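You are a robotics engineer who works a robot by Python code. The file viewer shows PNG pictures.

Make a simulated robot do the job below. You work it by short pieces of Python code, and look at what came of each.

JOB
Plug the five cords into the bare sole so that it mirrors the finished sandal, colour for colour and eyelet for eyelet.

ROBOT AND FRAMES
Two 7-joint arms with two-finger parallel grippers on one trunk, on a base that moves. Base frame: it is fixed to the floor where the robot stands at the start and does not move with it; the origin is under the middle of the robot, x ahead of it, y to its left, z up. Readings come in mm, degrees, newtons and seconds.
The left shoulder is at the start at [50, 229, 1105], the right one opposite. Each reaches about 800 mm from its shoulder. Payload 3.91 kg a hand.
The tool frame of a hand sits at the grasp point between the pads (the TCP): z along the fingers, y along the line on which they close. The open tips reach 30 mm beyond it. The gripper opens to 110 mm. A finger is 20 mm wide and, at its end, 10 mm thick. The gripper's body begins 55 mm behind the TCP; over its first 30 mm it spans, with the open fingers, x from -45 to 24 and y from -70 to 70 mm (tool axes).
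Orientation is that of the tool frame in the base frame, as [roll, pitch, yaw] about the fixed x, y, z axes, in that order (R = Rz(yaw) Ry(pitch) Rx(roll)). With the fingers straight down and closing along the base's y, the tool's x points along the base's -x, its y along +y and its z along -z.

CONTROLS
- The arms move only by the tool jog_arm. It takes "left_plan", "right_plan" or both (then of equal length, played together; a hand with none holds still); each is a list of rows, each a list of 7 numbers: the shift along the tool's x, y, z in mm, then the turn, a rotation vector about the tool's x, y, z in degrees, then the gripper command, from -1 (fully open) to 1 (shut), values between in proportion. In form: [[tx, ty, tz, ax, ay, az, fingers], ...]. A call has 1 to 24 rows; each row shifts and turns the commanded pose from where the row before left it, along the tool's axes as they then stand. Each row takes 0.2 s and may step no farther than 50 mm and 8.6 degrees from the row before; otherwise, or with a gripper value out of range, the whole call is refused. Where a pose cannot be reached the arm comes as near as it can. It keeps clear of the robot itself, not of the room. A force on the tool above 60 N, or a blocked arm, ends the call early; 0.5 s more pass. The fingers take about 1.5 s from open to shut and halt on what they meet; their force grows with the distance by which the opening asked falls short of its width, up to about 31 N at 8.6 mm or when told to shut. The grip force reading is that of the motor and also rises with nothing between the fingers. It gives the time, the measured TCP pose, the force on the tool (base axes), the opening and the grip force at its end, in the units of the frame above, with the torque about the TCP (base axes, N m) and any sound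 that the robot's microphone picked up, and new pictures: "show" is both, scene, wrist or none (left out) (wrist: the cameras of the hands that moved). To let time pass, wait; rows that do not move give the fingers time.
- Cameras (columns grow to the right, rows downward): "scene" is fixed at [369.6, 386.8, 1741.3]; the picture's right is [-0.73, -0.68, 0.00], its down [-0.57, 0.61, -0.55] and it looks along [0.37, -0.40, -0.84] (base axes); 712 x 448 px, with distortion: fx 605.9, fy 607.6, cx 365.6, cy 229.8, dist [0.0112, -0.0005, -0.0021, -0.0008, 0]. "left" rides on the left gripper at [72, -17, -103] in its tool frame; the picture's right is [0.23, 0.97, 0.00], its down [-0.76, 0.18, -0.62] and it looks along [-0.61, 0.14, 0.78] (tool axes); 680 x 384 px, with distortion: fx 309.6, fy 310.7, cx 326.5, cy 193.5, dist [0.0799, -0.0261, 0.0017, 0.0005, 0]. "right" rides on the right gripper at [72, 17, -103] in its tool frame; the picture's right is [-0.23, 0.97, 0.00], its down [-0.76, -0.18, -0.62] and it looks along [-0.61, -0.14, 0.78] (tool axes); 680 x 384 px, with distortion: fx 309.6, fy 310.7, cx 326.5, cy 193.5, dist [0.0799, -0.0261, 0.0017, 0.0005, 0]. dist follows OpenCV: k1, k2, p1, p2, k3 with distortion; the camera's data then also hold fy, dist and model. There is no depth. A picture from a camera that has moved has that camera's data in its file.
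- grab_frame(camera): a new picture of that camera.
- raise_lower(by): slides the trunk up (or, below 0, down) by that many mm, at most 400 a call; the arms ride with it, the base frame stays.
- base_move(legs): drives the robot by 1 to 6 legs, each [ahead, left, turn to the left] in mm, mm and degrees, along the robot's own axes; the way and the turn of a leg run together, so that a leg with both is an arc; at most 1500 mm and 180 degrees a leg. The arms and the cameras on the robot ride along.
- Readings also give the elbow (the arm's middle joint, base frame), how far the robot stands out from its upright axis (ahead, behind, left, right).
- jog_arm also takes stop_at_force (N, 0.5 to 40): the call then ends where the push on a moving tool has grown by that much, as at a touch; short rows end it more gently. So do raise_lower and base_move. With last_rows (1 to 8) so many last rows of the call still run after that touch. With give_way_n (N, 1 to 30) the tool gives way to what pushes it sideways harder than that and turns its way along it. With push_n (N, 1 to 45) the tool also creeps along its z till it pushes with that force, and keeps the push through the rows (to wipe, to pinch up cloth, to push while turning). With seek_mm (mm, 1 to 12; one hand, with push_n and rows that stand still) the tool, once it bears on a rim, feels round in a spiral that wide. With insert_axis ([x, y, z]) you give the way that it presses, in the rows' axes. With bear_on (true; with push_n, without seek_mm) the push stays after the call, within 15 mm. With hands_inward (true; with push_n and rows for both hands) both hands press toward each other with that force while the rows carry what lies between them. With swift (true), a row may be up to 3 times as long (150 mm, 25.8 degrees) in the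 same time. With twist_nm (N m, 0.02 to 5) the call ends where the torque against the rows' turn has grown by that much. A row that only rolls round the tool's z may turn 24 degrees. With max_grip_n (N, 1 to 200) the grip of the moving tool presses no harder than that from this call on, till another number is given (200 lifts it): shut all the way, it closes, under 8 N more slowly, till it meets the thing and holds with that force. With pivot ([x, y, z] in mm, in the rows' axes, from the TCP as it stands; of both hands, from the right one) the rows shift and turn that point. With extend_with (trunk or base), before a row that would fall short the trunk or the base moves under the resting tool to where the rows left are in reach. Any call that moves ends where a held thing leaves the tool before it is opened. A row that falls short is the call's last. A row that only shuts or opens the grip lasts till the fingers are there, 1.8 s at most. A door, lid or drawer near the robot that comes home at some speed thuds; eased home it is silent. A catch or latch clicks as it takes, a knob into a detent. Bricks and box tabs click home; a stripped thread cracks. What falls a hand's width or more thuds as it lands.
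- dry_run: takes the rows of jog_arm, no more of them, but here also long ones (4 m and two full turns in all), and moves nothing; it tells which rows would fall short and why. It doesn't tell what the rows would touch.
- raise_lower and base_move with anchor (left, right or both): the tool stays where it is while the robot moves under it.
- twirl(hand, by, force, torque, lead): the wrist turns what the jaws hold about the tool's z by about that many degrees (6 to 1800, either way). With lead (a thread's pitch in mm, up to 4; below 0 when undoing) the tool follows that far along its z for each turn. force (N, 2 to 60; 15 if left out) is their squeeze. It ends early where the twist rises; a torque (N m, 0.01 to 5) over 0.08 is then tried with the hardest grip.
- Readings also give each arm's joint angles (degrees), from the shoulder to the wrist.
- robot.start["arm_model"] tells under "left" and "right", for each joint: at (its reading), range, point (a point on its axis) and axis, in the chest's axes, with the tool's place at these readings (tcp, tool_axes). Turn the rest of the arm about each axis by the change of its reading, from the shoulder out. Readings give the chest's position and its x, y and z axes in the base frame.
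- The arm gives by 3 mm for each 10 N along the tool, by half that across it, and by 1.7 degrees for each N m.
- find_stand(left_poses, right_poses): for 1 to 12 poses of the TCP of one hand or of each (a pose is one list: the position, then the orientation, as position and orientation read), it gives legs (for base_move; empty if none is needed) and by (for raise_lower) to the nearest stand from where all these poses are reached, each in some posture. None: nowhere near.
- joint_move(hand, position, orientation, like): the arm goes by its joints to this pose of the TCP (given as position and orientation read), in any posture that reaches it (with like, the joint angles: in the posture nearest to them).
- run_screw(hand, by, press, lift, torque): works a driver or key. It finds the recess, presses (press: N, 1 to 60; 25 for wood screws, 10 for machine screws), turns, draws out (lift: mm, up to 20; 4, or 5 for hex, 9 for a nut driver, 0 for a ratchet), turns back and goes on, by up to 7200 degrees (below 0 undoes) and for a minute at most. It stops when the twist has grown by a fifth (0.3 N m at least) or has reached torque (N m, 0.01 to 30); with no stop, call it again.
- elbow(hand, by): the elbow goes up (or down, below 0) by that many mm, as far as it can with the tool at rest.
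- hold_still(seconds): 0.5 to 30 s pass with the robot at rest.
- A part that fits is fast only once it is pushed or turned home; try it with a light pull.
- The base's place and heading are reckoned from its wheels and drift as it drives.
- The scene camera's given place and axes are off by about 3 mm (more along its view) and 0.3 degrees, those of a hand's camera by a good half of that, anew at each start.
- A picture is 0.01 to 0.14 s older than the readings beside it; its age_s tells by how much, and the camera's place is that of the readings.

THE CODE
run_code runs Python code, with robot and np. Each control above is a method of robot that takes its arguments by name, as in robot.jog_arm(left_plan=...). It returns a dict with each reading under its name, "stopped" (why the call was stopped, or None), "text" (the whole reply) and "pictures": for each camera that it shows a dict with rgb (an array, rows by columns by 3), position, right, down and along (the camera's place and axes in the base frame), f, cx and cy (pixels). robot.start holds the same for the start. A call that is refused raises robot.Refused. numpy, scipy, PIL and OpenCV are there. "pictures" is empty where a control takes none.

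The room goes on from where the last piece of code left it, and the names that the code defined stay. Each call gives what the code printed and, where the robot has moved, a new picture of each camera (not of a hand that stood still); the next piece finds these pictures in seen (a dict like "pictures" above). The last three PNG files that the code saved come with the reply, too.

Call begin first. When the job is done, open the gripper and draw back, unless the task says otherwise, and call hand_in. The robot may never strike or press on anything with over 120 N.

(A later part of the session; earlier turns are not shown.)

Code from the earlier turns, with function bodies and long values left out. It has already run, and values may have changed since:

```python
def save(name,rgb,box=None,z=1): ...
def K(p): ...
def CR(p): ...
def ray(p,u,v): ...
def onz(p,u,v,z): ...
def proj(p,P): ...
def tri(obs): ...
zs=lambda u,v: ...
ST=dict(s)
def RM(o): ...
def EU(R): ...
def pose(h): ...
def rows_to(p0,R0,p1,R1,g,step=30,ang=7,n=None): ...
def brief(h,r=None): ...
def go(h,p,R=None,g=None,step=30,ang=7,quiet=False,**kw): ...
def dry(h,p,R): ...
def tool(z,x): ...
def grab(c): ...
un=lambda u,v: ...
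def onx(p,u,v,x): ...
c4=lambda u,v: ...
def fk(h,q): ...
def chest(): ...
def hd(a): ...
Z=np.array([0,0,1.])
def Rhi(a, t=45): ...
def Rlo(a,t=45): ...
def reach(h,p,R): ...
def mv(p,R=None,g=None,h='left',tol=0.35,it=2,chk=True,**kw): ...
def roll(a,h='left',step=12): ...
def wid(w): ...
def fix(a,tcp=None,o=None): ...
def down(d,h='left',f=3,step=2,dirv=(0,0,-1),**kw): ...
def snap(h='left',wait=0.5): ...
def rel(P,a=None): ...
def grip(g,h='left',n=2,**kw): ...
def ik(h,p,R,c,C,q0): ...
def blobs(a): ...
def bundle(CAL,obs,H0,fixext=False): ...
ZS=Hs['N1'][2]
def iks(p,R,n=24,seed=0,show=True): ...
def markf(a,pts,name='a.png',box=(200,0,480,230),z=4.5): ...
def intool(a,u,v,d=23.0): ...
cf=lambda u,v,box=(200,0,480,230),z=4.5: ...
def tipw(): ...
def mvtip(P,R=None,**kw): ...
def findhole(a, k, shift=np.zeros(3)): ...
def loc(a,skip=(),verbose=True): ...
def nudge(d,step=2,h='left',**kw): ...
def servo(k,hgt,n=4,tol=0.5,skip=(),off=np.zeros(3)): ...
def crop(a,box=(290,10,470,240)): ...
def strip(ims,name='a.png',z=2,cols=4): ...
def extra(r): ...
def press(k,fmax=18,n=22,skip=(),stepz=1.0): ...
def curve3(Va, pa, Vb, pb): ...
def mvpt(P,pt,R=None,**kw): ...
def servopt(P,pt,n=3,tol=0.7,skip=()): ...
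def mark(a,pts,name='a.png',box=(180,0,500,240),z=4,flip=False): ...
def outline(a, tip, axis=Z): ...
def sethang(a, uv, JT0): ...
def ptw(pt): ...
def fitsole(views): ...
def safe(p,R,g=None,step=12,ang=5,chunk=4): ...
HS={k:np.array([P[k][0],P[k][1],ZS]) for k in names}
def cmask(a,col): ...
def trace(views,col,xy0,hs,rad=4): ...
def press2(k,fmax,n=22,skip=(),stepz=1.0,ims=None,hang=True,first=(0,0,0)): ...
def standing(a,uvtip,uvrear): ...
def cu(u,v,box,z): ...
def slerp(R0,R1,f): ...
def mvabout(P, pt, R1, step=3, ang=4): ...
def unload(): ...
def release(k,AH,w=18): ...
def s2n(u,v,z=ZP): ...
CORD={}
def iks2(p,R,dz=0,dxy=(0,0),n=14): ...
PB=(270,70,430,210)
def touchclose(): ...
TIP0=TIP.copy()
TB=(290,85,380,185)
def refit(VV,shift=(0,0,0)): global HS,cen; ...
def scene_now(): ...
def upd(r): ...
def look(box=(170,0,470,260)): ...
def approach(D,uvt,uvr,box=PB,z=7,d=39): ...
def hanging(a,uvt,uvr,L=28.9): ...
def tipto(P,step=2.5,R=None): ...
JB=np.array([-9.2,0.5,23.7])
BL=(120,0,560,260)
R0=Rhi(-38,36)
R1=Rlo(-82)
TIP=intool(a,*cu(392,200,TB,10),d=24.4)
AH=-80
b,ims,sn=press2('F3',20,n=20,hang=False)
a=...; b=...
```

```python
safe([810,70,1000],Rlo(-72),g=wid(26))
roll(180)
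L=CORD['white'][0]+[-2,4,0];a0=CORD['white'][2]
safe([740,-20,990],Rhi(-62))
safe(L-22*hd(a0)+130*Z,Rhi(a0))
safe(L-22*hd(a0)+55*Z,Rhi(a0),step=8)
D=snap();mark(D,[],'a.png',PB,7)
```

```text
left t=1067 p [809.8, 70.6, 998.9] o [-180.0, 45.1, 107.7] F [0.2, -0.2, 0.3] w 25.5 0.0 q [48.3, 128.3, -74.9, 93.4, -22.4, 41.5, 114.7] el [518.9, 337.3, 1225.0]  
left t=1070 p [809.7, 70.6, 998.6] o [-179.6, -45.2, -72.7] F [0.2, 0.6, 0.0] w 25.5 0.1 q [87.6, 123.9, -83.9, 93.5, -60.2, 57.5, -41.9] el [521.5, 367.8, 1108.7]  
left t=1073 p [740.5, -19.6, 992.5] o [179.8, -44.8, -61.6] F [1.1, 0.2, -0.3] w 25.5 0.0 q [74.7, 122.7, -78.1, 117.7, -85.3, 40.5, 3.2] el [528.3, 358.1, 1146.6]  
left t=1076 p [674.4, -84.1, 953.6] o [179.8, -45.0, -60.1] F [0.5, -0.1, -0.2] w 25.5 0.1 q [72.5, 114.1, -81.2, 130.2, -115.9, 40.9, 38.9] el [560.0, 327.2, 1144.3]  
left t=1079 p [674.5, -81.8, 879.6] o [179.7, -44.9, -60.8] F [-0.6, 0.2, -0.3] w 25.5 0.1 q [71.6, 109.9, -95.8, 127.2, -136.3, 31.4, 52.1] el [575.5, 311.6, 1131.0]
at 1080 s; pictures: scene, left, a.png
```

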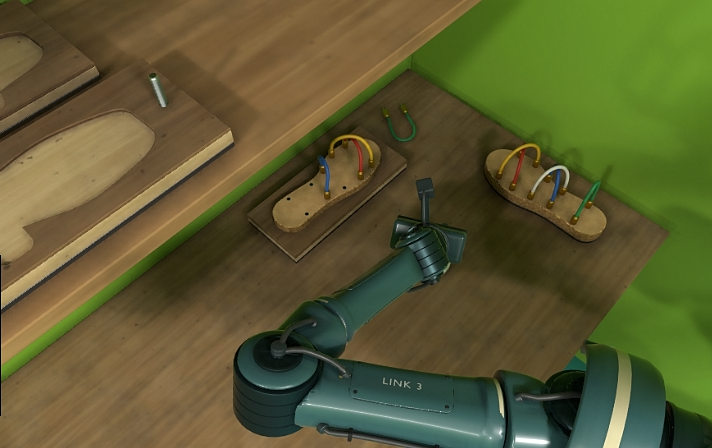

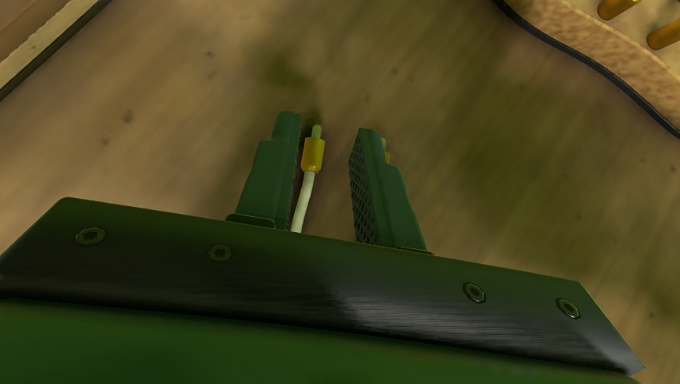

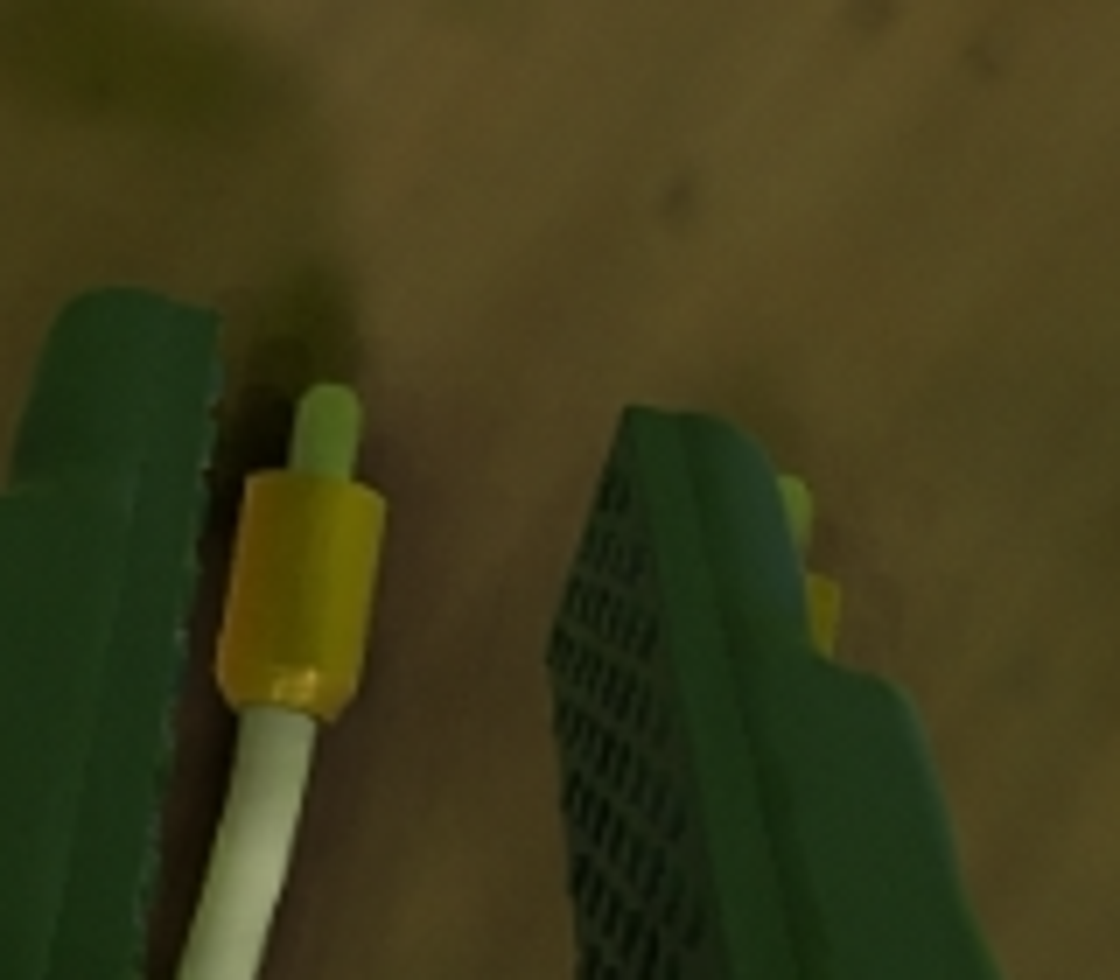

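```python
AP,D=approach(D,(334,381),(279,715),d=38.7)
```

```text
[ 695.18 -115.28  825.3 ] [680.85 -90.26 825.3 ] 28.839841928185457 -60.18684251154234
left t=1081 p [675.9, -83.2, 860.9] o [-179.7, -45.3, -60.7] F [0.0, -0.6, -0.1] w 25.5 0.0 q [72.8, 108.0, -100.7, 125.8, -143.8, 30.1, 57.8] el [580.5, 303.6, 1126.1]  
left t=1083 p [677.4, -81.2, 852.8] o [179.4, -44.8, -59.5] F [-0.7, 0.2, 0.5] w 25.5 0.1 q [72.9, 107.5, -102.1, 124.8, -144.8, 29.2, 59.2] el [582.7, 301.6, 1121.9]
at 1083 s; pictures: scene, left, a.png
```

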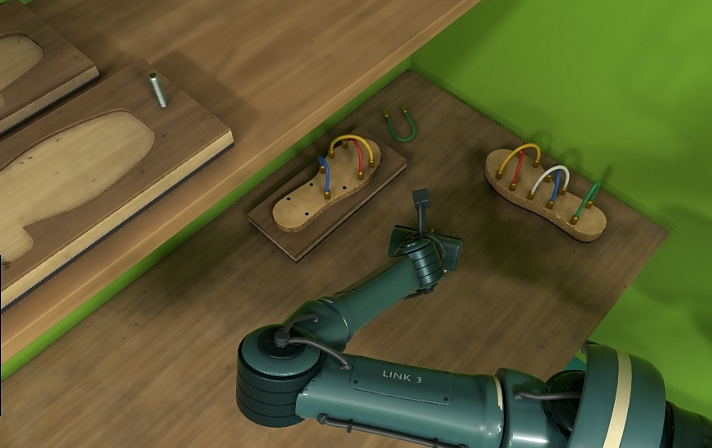

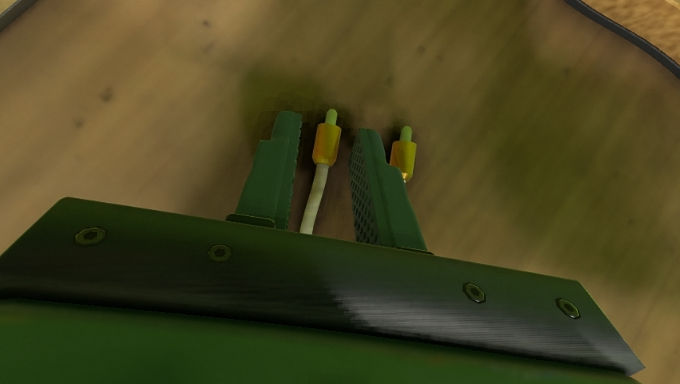

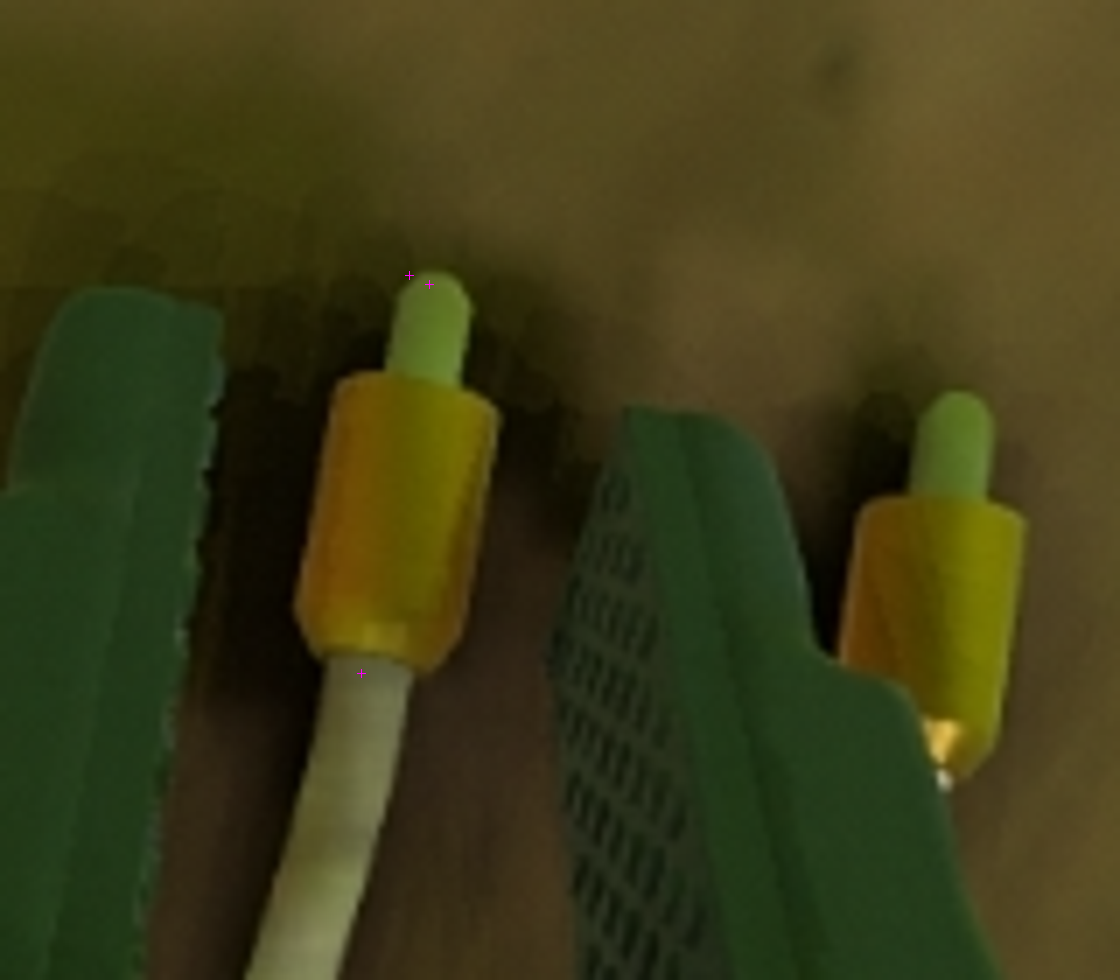

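```python
nudge(1.5*hd(AP-90)+0.3*hd(AP));D1=touchclose()
```

```text
left t=1086 p [674.1, -82.2, 847.5] o [179.5, -44.8, -59.5] F [-0.3, 0.2, 0.8] w 25.5 0.0 q [73.3, 106.9, -103.2, 124.7, -146.7, 29.4, 60.9] el [582.6, 298.1, 1121.1] STOP: stopped in row 10 (left hand): the force on the tool changed by as much as was asked; the commanded pose now lies on the row's line, as far along as the tool got
left t=1087 p [674.1, -82.2, 847.5] o [179.5, -44.8, -59.5] F [0.0, 0.1, -0.3] w 15.5 0.1 q [73.3, 106.8, -103.2, 124.7, -146.7, 29.4, 60.9] el [582.6, 298.1, 1121.1]  
left t=1088 p [674.2, -82.2, 847.6] o [179.4, -44.8, -60.1] F [-0.1, -0.5, 0.3] w 10.7 31.0 q [73.0, 106.9, -103.0, 124.5, -146.2, 28.8, 60.1] el [584.5, 301.7, 1122.4]  
depth 22.300000000000068
at 1089 s; pictures: scene, left, a.png
```

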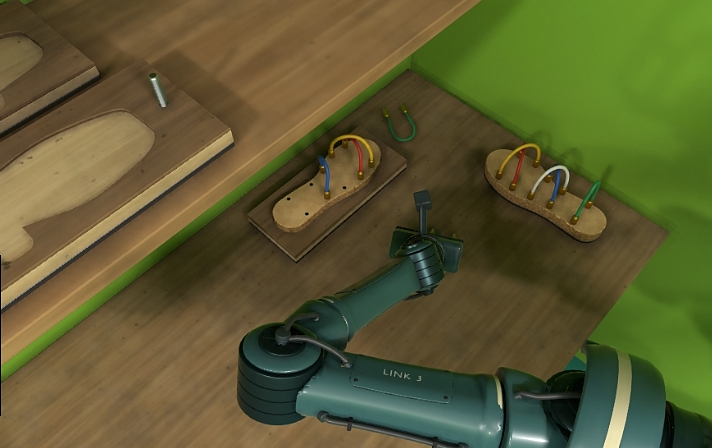

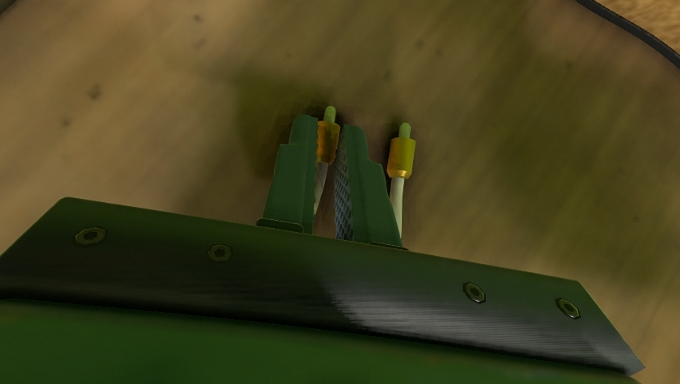

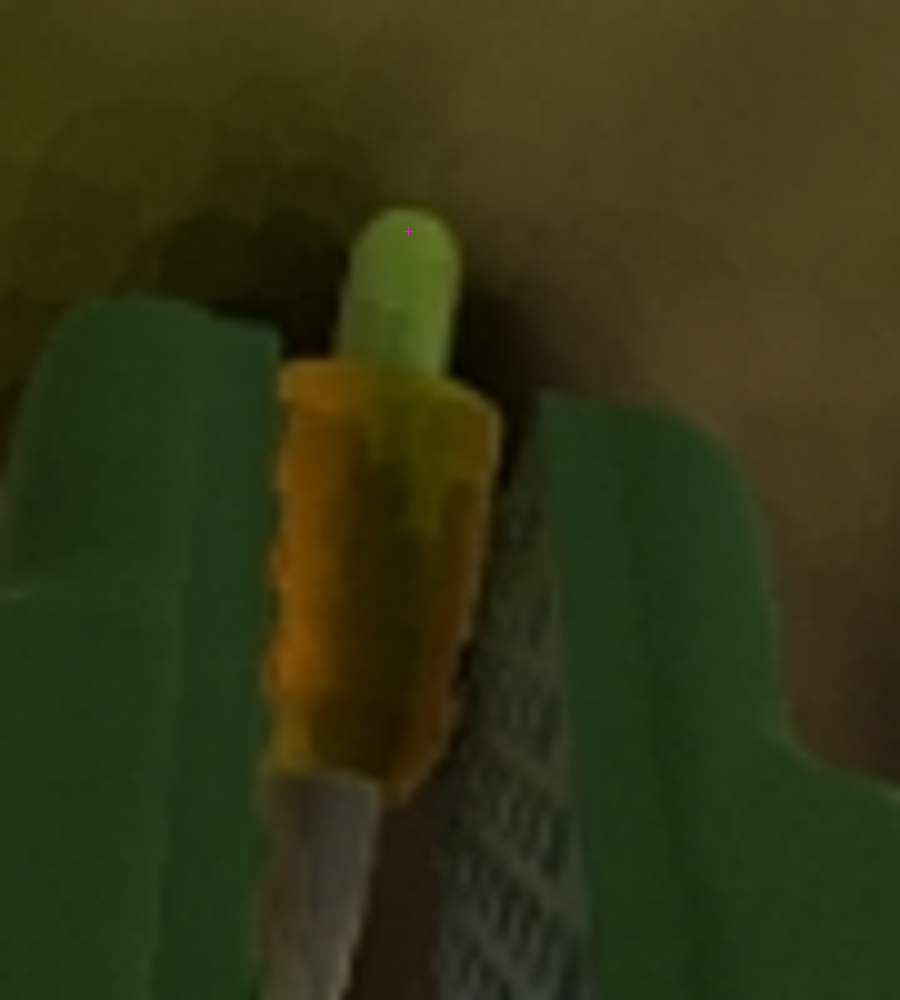

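```python
TIP=intool(D1,*cu(410,206,TB,10),d=22.6);print(TIP)
nudge(30*Z,step=4);p,_=pose('left')
safe([p[0],p[1],960],Rhi(-58),step=10)
safe([750,-10,1015],Rhi(-22),step=10,ang=4)
roll(180,step=9)
AH=-22
mvabout([800,10,ZS+95],TIP,Rlo(AH),step=6,ang=3)
H1=snap(wait=1.5);b=loc(H1,[]);bx=(250,0,480,200);markf(b,[b['tcp']+b['R']@TIP],'a.png',bx,5)
```

```text
[11.57  0.47 43.53]
left t=1094 p [673.5, -81.4, 960.6] o [-179.6, -45.2, -58.2] F [0.3, 0.5, 0.4] w 10.7 31.1 q [71.4, 114.1, -79.2, 131.2, -118.1, 42.8, 43.1] el [563.4, 326.1, 1142.0]  
left t=1098 p [751.6, -11.2, 1013.4] o [180.0, -45.0, -21.8] F [-0.4, 0.0, 0.4] w 10.7 31.3 q [73.0, 115.6, -68.9, 125.9, -121.0, 68.2, 66.0] el [556.0, 331.3, 1143.6]  
left t=1103 p [751.5, -10.7, 1013.4] o [179.7, 44.7, 157.9] F [0.5, 0.4, -0.5] w 10.7 30.9 q [42.6, 123.9, -52.6, 126.0, -118.2, 52.8, -103.5] el [541.8, 314.4, 1233.7]  
left t=1105 p [778.9, 18.7, 998.6] o [-179.7, 45.1, 158.5] F [0.1, 0.7, -0.2] w 10.7 30.9 q [43.9, 126.4, -60.5, 122.1, -119.5, 44.1, -106.5] el [527.8, 325.1, 1237.0]  
loc ['F4', 'F5'] d [ 0.11  0.09 -0.07  0.01 -0.    0.  ] res 0.1
at 1107 s; pictures: scene, left, a.png
```

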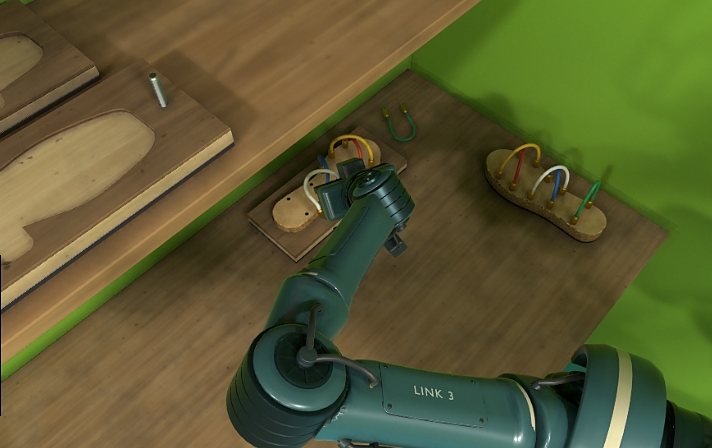

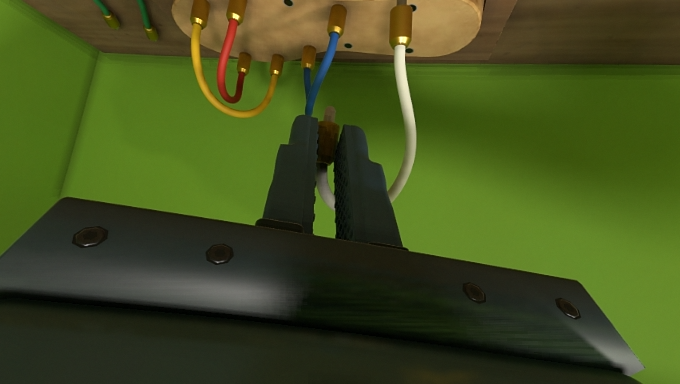

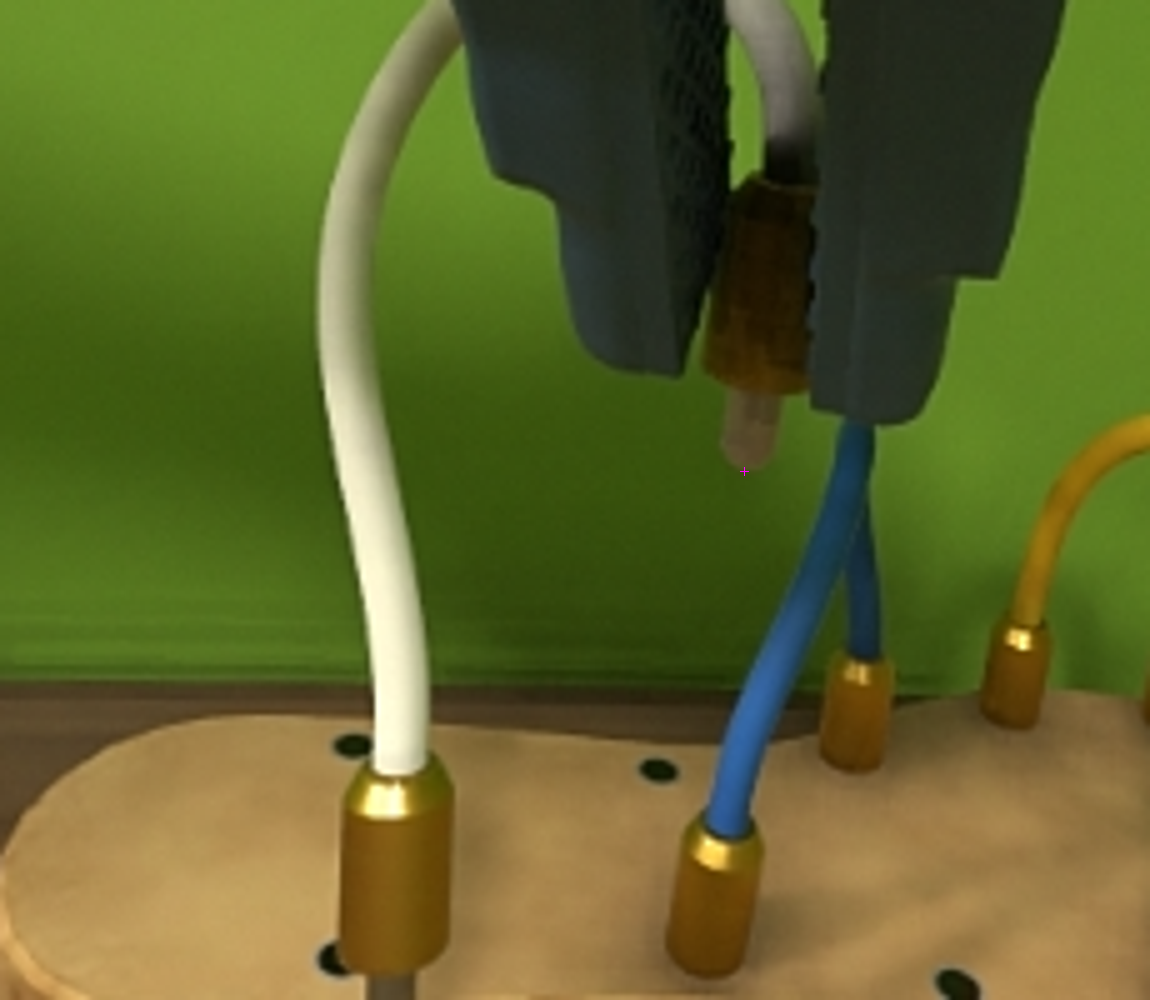

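```python
t_,r_=hanging(H1,cf(392,962,bx,5),cf(403,768,bx,5),L=20.5);print(t_-tipw())
AH=-30;ims=[]
mvabout([850,-5,ZS+92],TIP,Rlo(AH),step=4,ang=2)
mvabout([884,-10,ZS+84],TIP,Rlo(AH),step=3)
H2=snap(wait=1.5);b=loc(H2,[]);markf(b,[b['tcp']+b['R']@TIP],'a.png',bx,5)
```

```text
[  8.1   25.54 -57.07]
left t=1110 p [830.6, 4.9, 995.2] o [-179.7, 44.8, 150.3] F [0.2, 0.0, -0.5] w 10.7 30.9 q [40.9, 121.5, -59.2, 108.3, -107.0, 35.0, -127.9] el [550.2, 304.6, 1223.4]  
left t=1114 p [864.7, 1.7, 987.2] o [179.6, 45.0, 149.9] F [-0.3, -0.3, -0.5] w 10.7 30.9 q [38.9, 116.7, -57.7, 100.1, -104.2, 34.3, -133.9] el [569.1, 291.2, 1208.9]  
no holes
at 1115 s; pictures: scene, left, a.png
```

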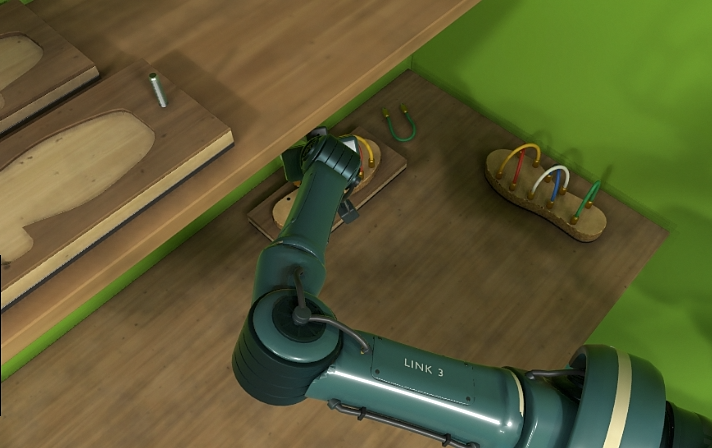

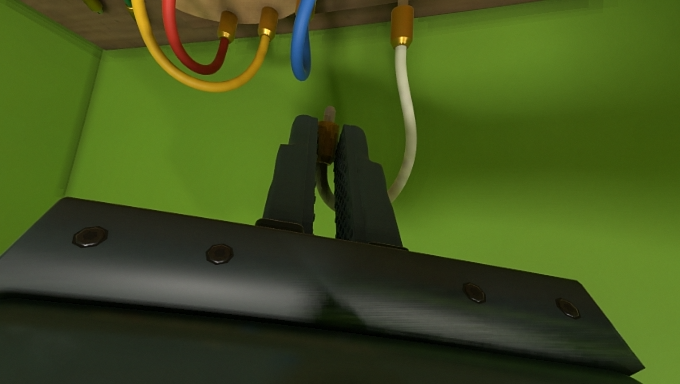

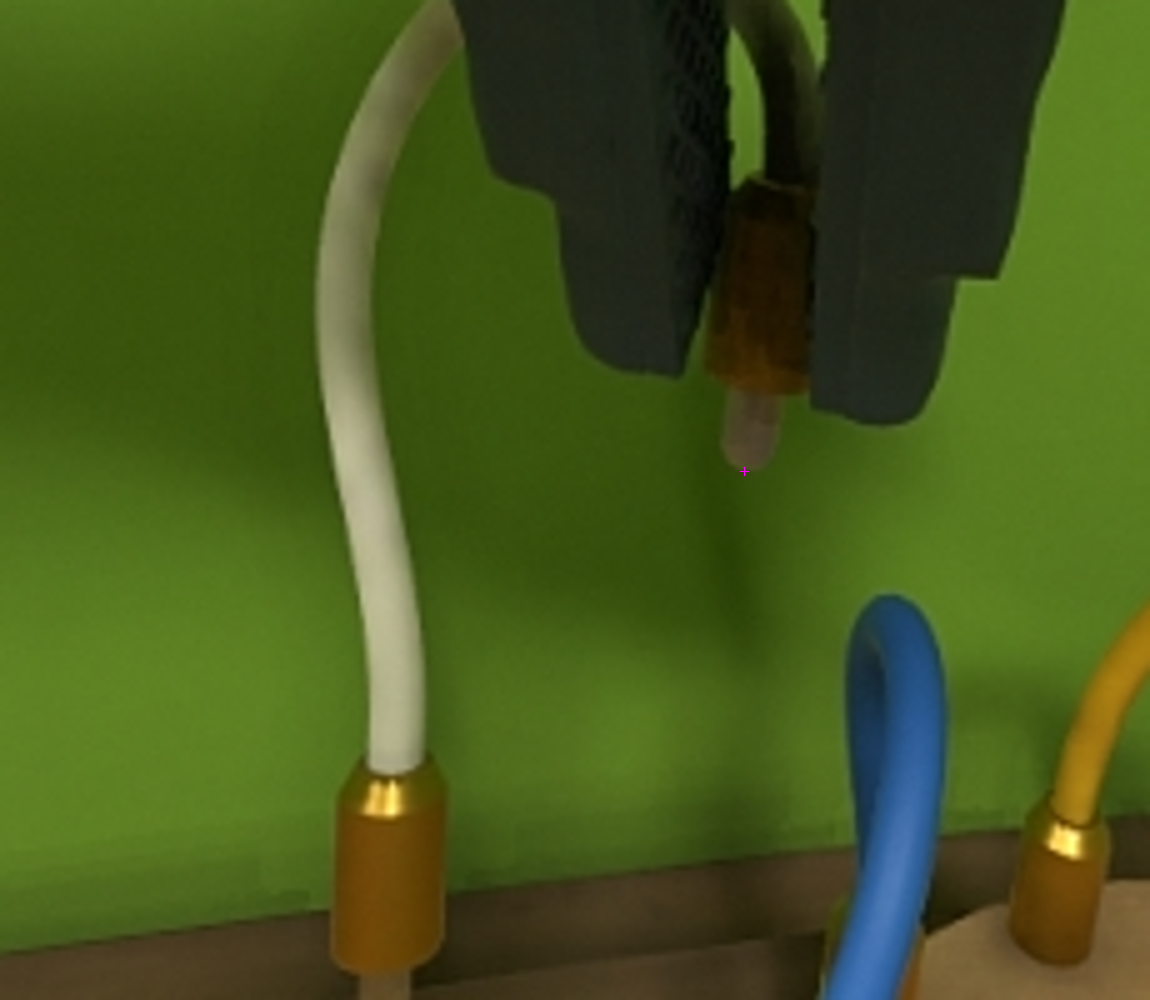

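```python
ims=[]
def tipto(P,step=2.5,R=None):
    mvabout(P,TIP,Rlo(AH) if R is None else R,step=step);a=snap(wait=0.7);ims.append(a['rgb'][0:230,220:500][::-1,::-1]);print('   F',ST['left_force']);return a
tipto([890,-7,ZS+63.5]);tipto([874,-4,ZS+61]);tipto([860,0,ZS+54]);a=tipto([848,2,ZS+43])
save('a.png',np.vstack([np.hstack(ims[:2]),np.hstack(ims[2:])]),z=2.2)
```

```text
left t=1118 p [869.0, 4.0, 967.1] o [179.7, 45.0, 149.3] F [-0.2, 0.5, -0.6] w 10.7 30.9 q [38.3, 115.1, -60.1, 98.7, -106.1, 31.3, -133.1] el [573.0, 289.5, 1203.5]  
   F [0.2, 0.3, -0.4]
left t=1120 p [854.0, 7.3, 964.3] o [-179.6, 44.9, 150.3] F [-0.1, 0.1, 0.2] w 10.7 31.4 q [38.9, 117.2, -62.0, 102.5, -109.2, 30.7, -128.2] el [565.3, 296.0, 1207.6]  
   F [-0.9, 0.4, -0.5]
left t=1122 p [840.2, 10.5, 958.3] o [179.9, 45.1, 149.8] F [0.1, 0.3, 0.7] w 10.7 31.0 q [39.9, 118.5, -64.2, 106.2, -114.6, 30.4, -122.6] el [561.9, 299.6, 1214.6]  
   F [0.2, -0.3, -0.3]
left t=1125 p [828.6, 11.5, 945.7] o [179.8, 45.1, 149.9] F [-0.3, 0.1, 0.9] w 10.7 30.8 q [41.3, 118.7, -67.1, 109.1, -120.4, 30.2, -117.1] el [558.7, 301.1, 1210.5]  
   F [-0.2, 0.1, -0.3]
at 1126 s; pictures: scene, left, a.png
```

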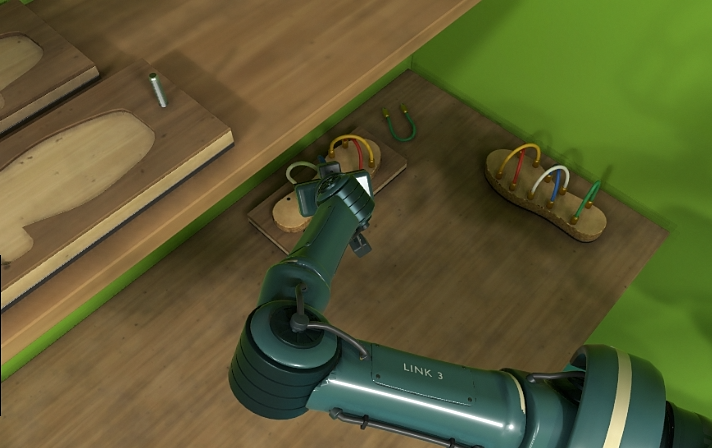

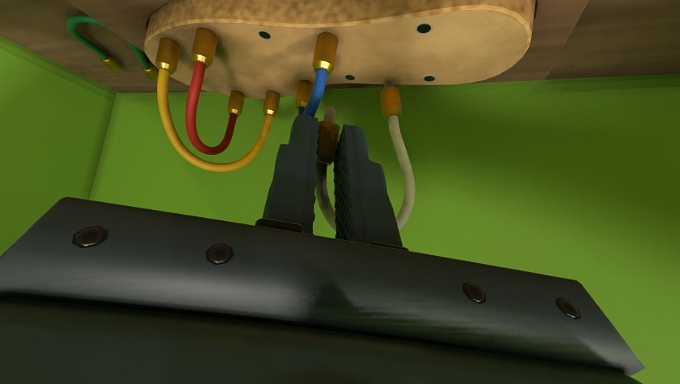

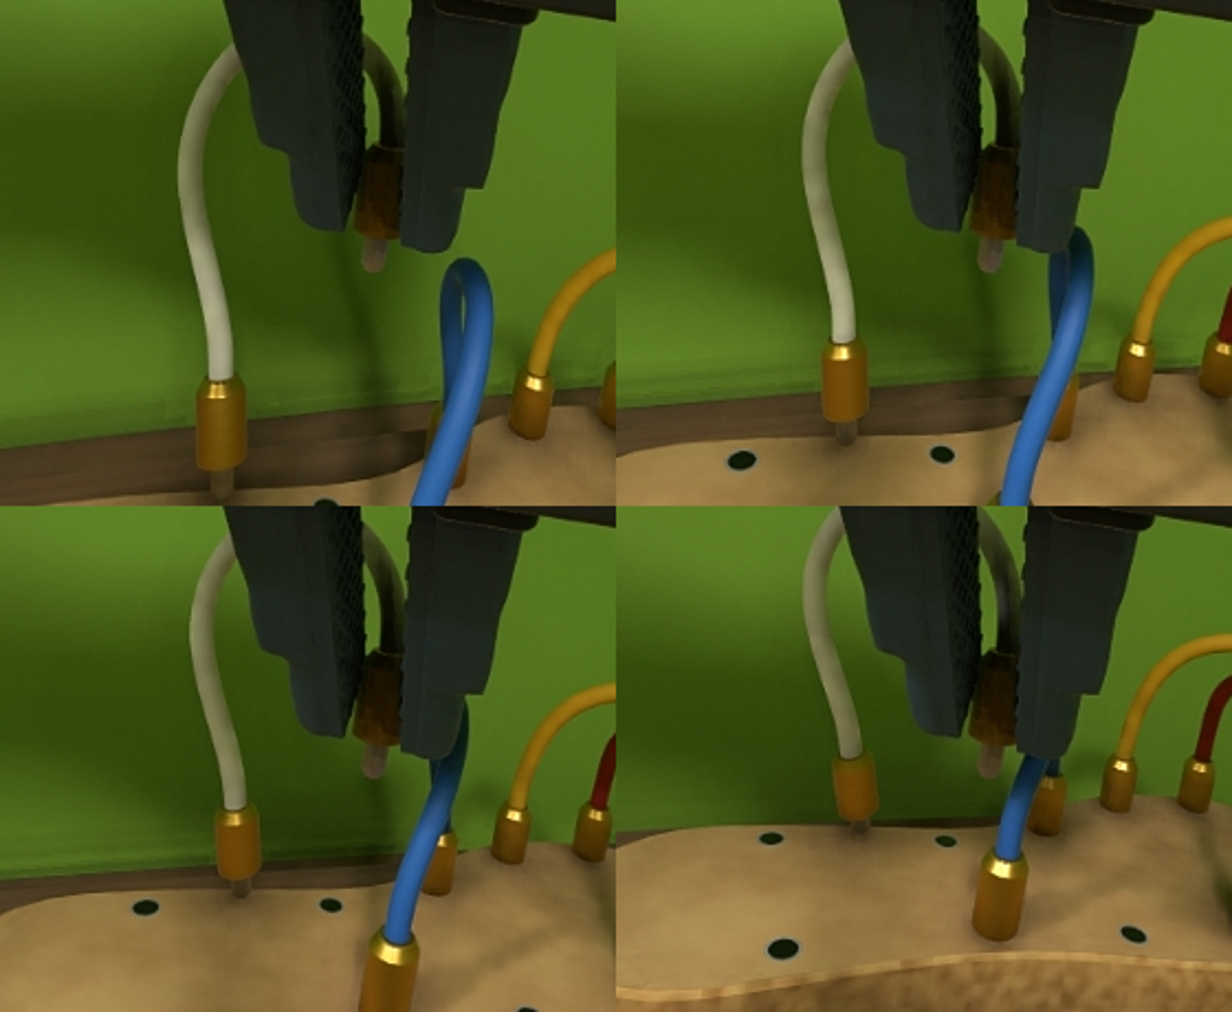

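```python
ims=[]
tipto([838,-1,ZS+36]);tipto([832,-4,ZS+26]);tipto([830,-8,ZS+14]);a=tipto([830,-22,ZS+10])
save('a.png',np.vstack([np.hstack(ims[:2]),np.hstack(ims[2:])]),z=2.2)
```

```text
left t=1127 p [818.4, 9.5, 938.6] o [-179.6, 44.9, 150.4] F [0.1, 0.8, -0.6] w 10.7 30.9 q [42.4, 118.7, -68.6, 111.2, -123.4, 30.6, -113.8] el [559.4, 305.7, 1212.7]  
   F [-0.3, 0.2, -1.1]
left t=1129 p [812.0, 8.5, 929.6] o [179.9, 45.1, 149.9] F [-0.3, 0.2, -1.0] w 10.7 31.3 q [43.6, 117.8, -70.4, 112.6, -128.2, 31.8, -109.9] el [560.4, 303.8, 1200.5]  
   F [-0.6, -0.3, 0.6]
left t=1131 p [809.9, 1.2, 917.8] o [179.9, 45.1, 149.9] F [0.5, -0.3, 0.2] w 10.7 31.0 q [44.3, 115.7, -71.8, 112.5, -131.8, 32.7, -107.0] el [567.3, 303.2, 1194.6]  
   F [-0.2, 0.3, -0.2]
left t=1134 p [810.7, -11.0, 914.8] o [179.9, 45.1, 149.9] F [0.1, -0.3, 0.8] w 10.7 30.9 q [44.1, 113.6, -70.6, 111.7, -132.3, 34.4, -106.7] el [575.5, 295.6, 1188.6]  
   F [0.4, 0.1, -0.3]
at 1136 s; pictures: scene, left, a.png
```

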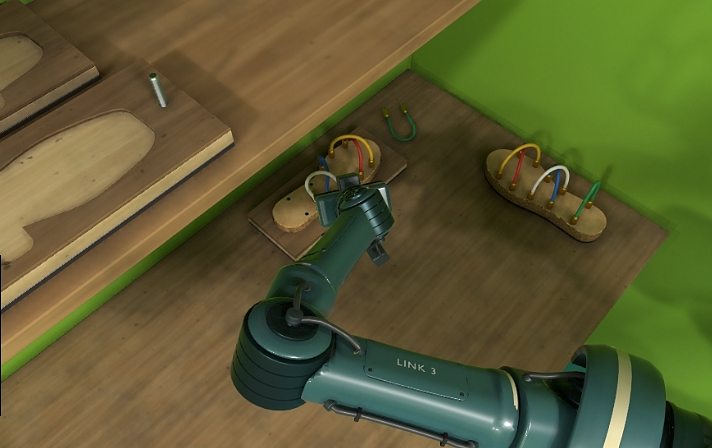

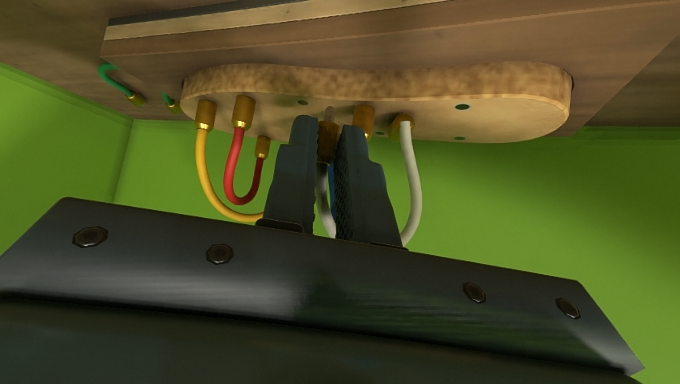

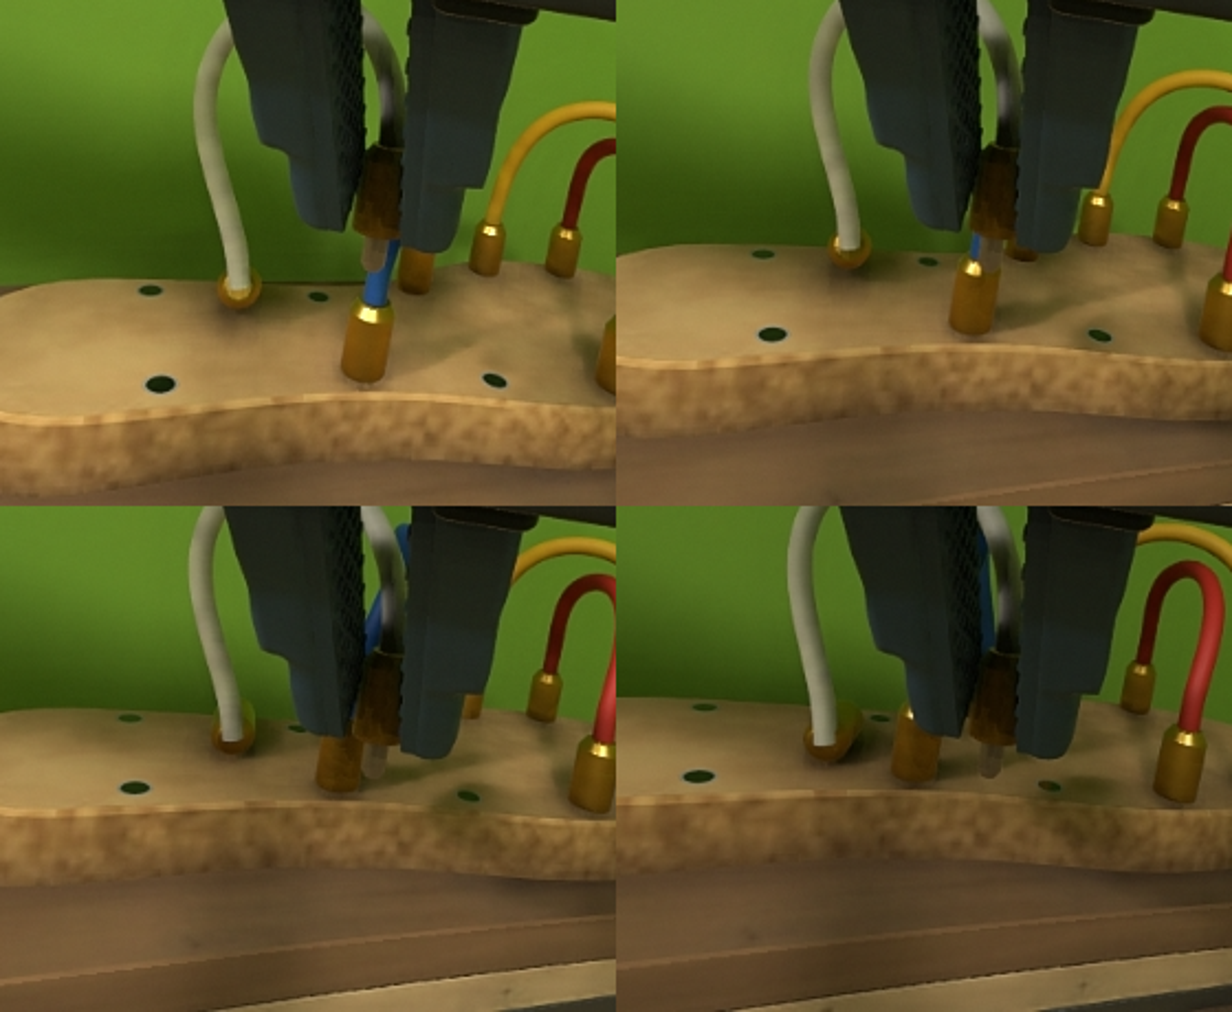

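```python
ims=[];AH=-20
tipto([833,-40,ZS+11]);AH=-14;tipto([843,-47,ZS+9]);tipto(HS['N3']+7*Z)
save('a.png',np.hstack(ims),z=1.9)
b=servo('N3',3)
markf(b,[b['tcp']+b['R']@TIP,HS['N3']],'b.png',(295,70,365,150),12)
```

```text
left t=1138 p [811.6, -32.0, 914.6] o [-179.8, 44.8, 160.0] F [-0.8, 0.0, 1.4] w 10.7 30.7 q [45.1, 106.9, -66.1, 111.3, -134.5, 49.3, -98.5] el [590.8, 277.2, 1160.1]  
   F [0.5, -0.9, -0.2]
left t=1140 p [821.8, -41.4, 913.2] o [-179.9, 45.2, 166.1] F [0.2, 0.0, -0.7] w 10.7 31.3 q [45.3, 101.9, -63.5, 108.4, -135.8, 57.1, -95.0] el [603.6, 261.2, 1143.5]  
   F [-0.2, 0.0, -0.1]
left t=1141 p [828.7, -42.9, 908.0] o [179.9, 45.1, 166.0] F [-0.1, 0.2, 0.0] w 10.7 31.2 q [45.0, 101.1, -63.3, 106.4, -135.5, 56.3, -96.1] el [607.9, 257.4, 1137.6]  
   F [0.2, -0.6, -0.4]
loc ['F5', 'N3', 'N5'] d [ 0.48  0.05  2.12 -0.04  0.    0.03] res 0.3
err [ 0.32 -0.14 -3.7 ] F [0.4, -0.1, -0.1]
loc ['F5', 'N3', 'N5'] d [-0.64  0.92 -0.06 -0.04  0.03  0.03] res 0.3
err [-0.44  0.59  1.2 ] F [0.8, 0.1, -0.9]
loc ['F5', 'N3', 'N5'] d [ 0.54  0.24  0.44 -0.08  0.03  0.  ] res 0.5
err [ 0.78  0.11 -0.51] F [0.2, 0.9, -0.5]
loc ['F5', 'N3', 'N5'] d [-0.29 -0.34 -0.04 -0.06  0.02  0.02] res 0.3
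err [-0.59  0.08 -0.42] F [-0.4, 0.0, -0.2]
loc ['F5', 'N3', 'N5'] d [-0.18 -0.38 -0.09 -0.05  0.02  0.02] res 0.2
err [-0.61  0.11 -0.37] F [0.2, 0.3, -0.4]
at 1147 s; pictures: scene, left, a.png, b.png
```

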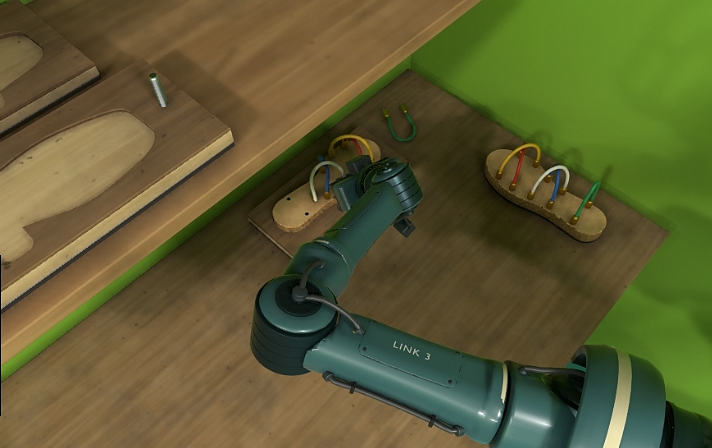

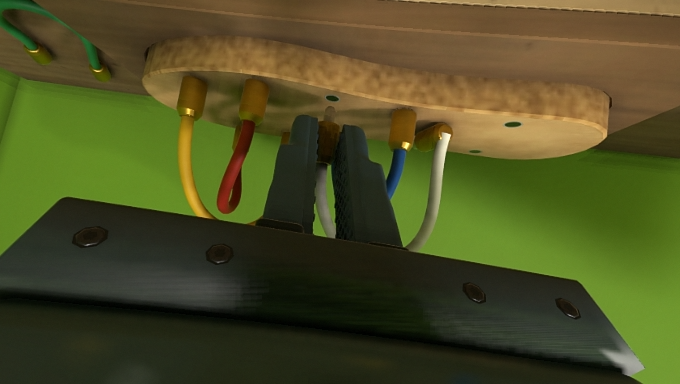

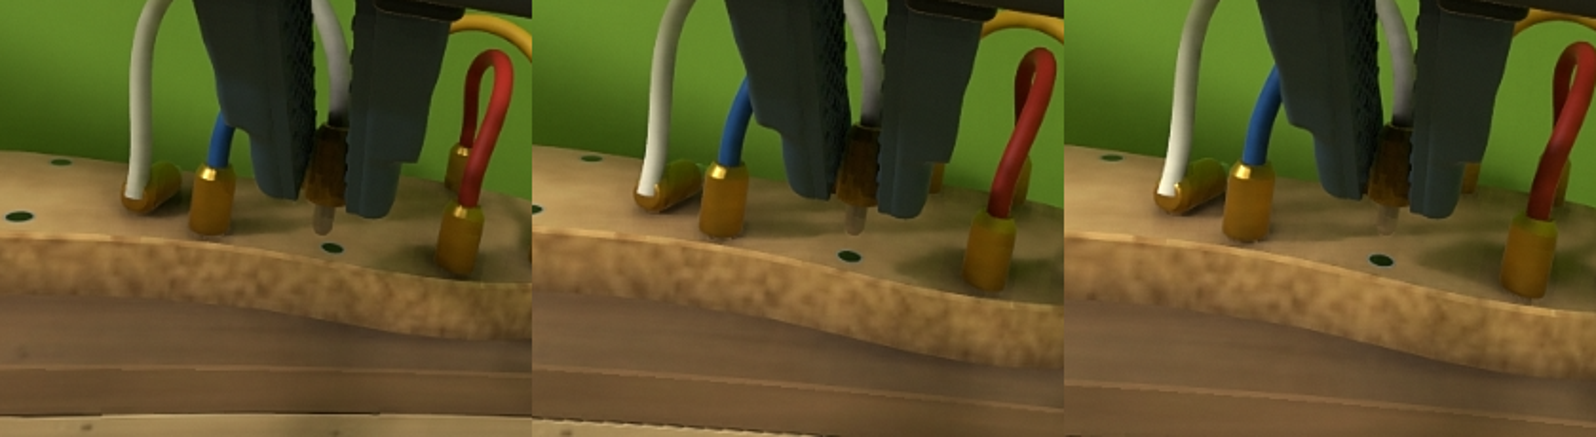

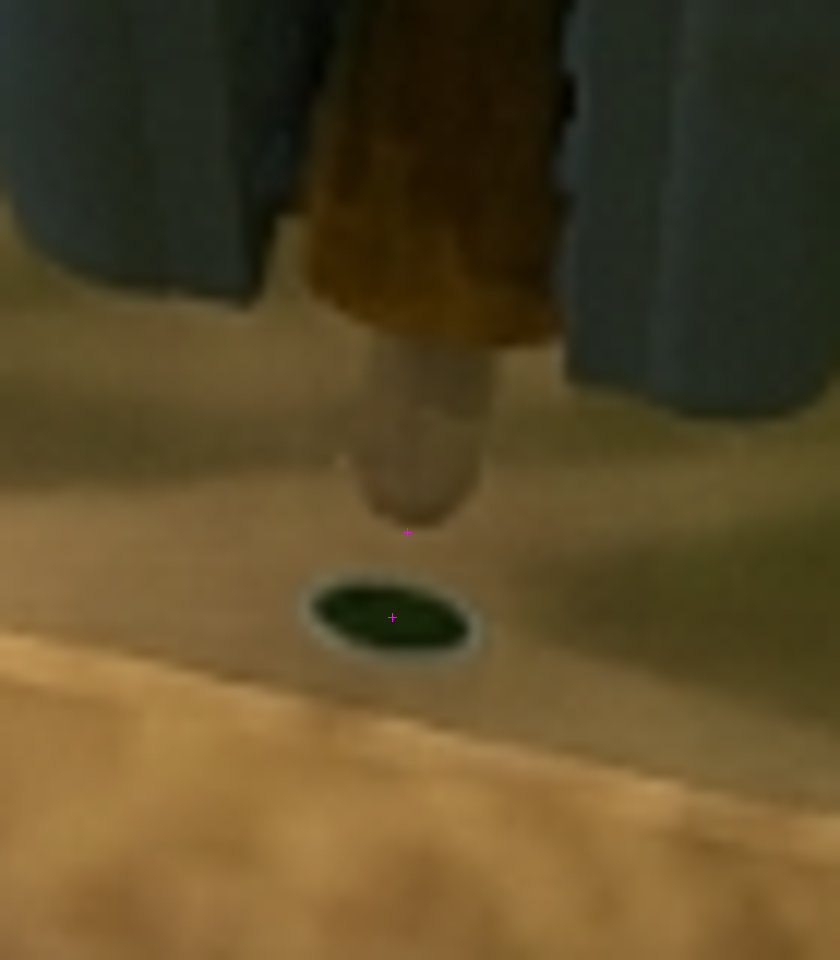

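```python
b,ims,sn=press2('N3',20,n=26,hang=False,first=(-0.3,0.3,0));print(sn)
strip(ims[2:6]+ims[-4:],'b.png')
if sn:
    release('N3',AH,w=18);nudge(-20*hd(AH)+20*Z,step=5);grip(wid(50),n=3)
    V1=snap(wait=0.6);b1=loc(V1,[]);BX1=(280,60,460,240);markf(b1,[HS['N3'],HS['N4'],HS['F4']],'a.png',BX1,5.5)
```

```text
0 [ 0.56 -0.08  1.01] [0.6, -0.3, 0.0] 10.7 []
1 [ 0.54 -0.09  1.15] [-0.1, -0.4, -0.3] 10.7 []
2 [ 0.19  0.82 -1.11] [0.6, 0.3, 0.3] 10.7 []
3 [ 0.72  0.6  -1.98] [-0.5, -1.2, -0.5] 10.7 []
4 [ 0.58  0.5  -2.47] [0.5, -1.1, 0.9] 10.7 []
5 [ 0.28  0.36 -2.72] [0.7, -0.1, 2.4] 10.7 []
6 [ 0.95  0.64 -3.66] [1.4, 0.4, 3.0] 10.7 []
7 [ 1.24  0.82 -4.12] [-0.7, -1.0, 4.5] 10.7 []
8 [-0.15  0.19 -4.17] [0.4, -0.3, 6.5] 10.7 []
9 [ 0.83  0.48 -5.14] [-0.2, 0.8, 6.5] 10.7 []
10 [ 0.63  0.3  -5.25] [0.3, 0.7, 6.5] 10.7 []
11 [-0.13  0.11 -5.47] [-1.1, 1.2, 7.9] 10.7 []
12 [-0.15 -0.02 -5.37] [1.5, 0.3, 7.8] 10.7 []
13 [ 0.01  0.22 -5.92] [1.3, 0.1, 9.2] 10.7 []
14 [ 0.01  0.21 -6.08] [0.7, -1.0, 10.8] 10.7 []
15 [-0.2  -0.13 -6.49] [0.7, 1.0, 11.6] 10.7 []
16 [-0.13 -0.12 -6.84] [-1.7, 0.9, 12.6] 10.7 []
   >>> heard: snap
17 [ 0.08 -0.04 -9.48] [3.0, 0.0, 10.5] 10.7 ['heard: snap']
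True
unloaded [3.6 0.  3.9]
left t=1171 p [828.5, -43.2, 894.0] o [180.0, 45.7, 166.0] F [0.0, -0.4, 0.4] w 17.5 0.0 q [43.5, 100.0, -64.8, 105.9, -138.9, 54.9, -92.7] el [609.9, 252.4, 1138.7]  
left t=1177 p [772.4, -28.8, 925.6] o [-179.8, 45.0, 166.3] F [0.1, 0.7, 0.0] w 49.6 0.0 q [44.3, 107.9, -63.4, 120.1, -136.9, 60.5, -88.1] el [590.2, 279.0, 1167.4]  
loc ['F5', 'N5'] d [ 0.22 -0.45 -0.26 -0.01  0.01  0.01] res 0.4
at 1178 s; pictures: scene, left, b.png, a.png
```

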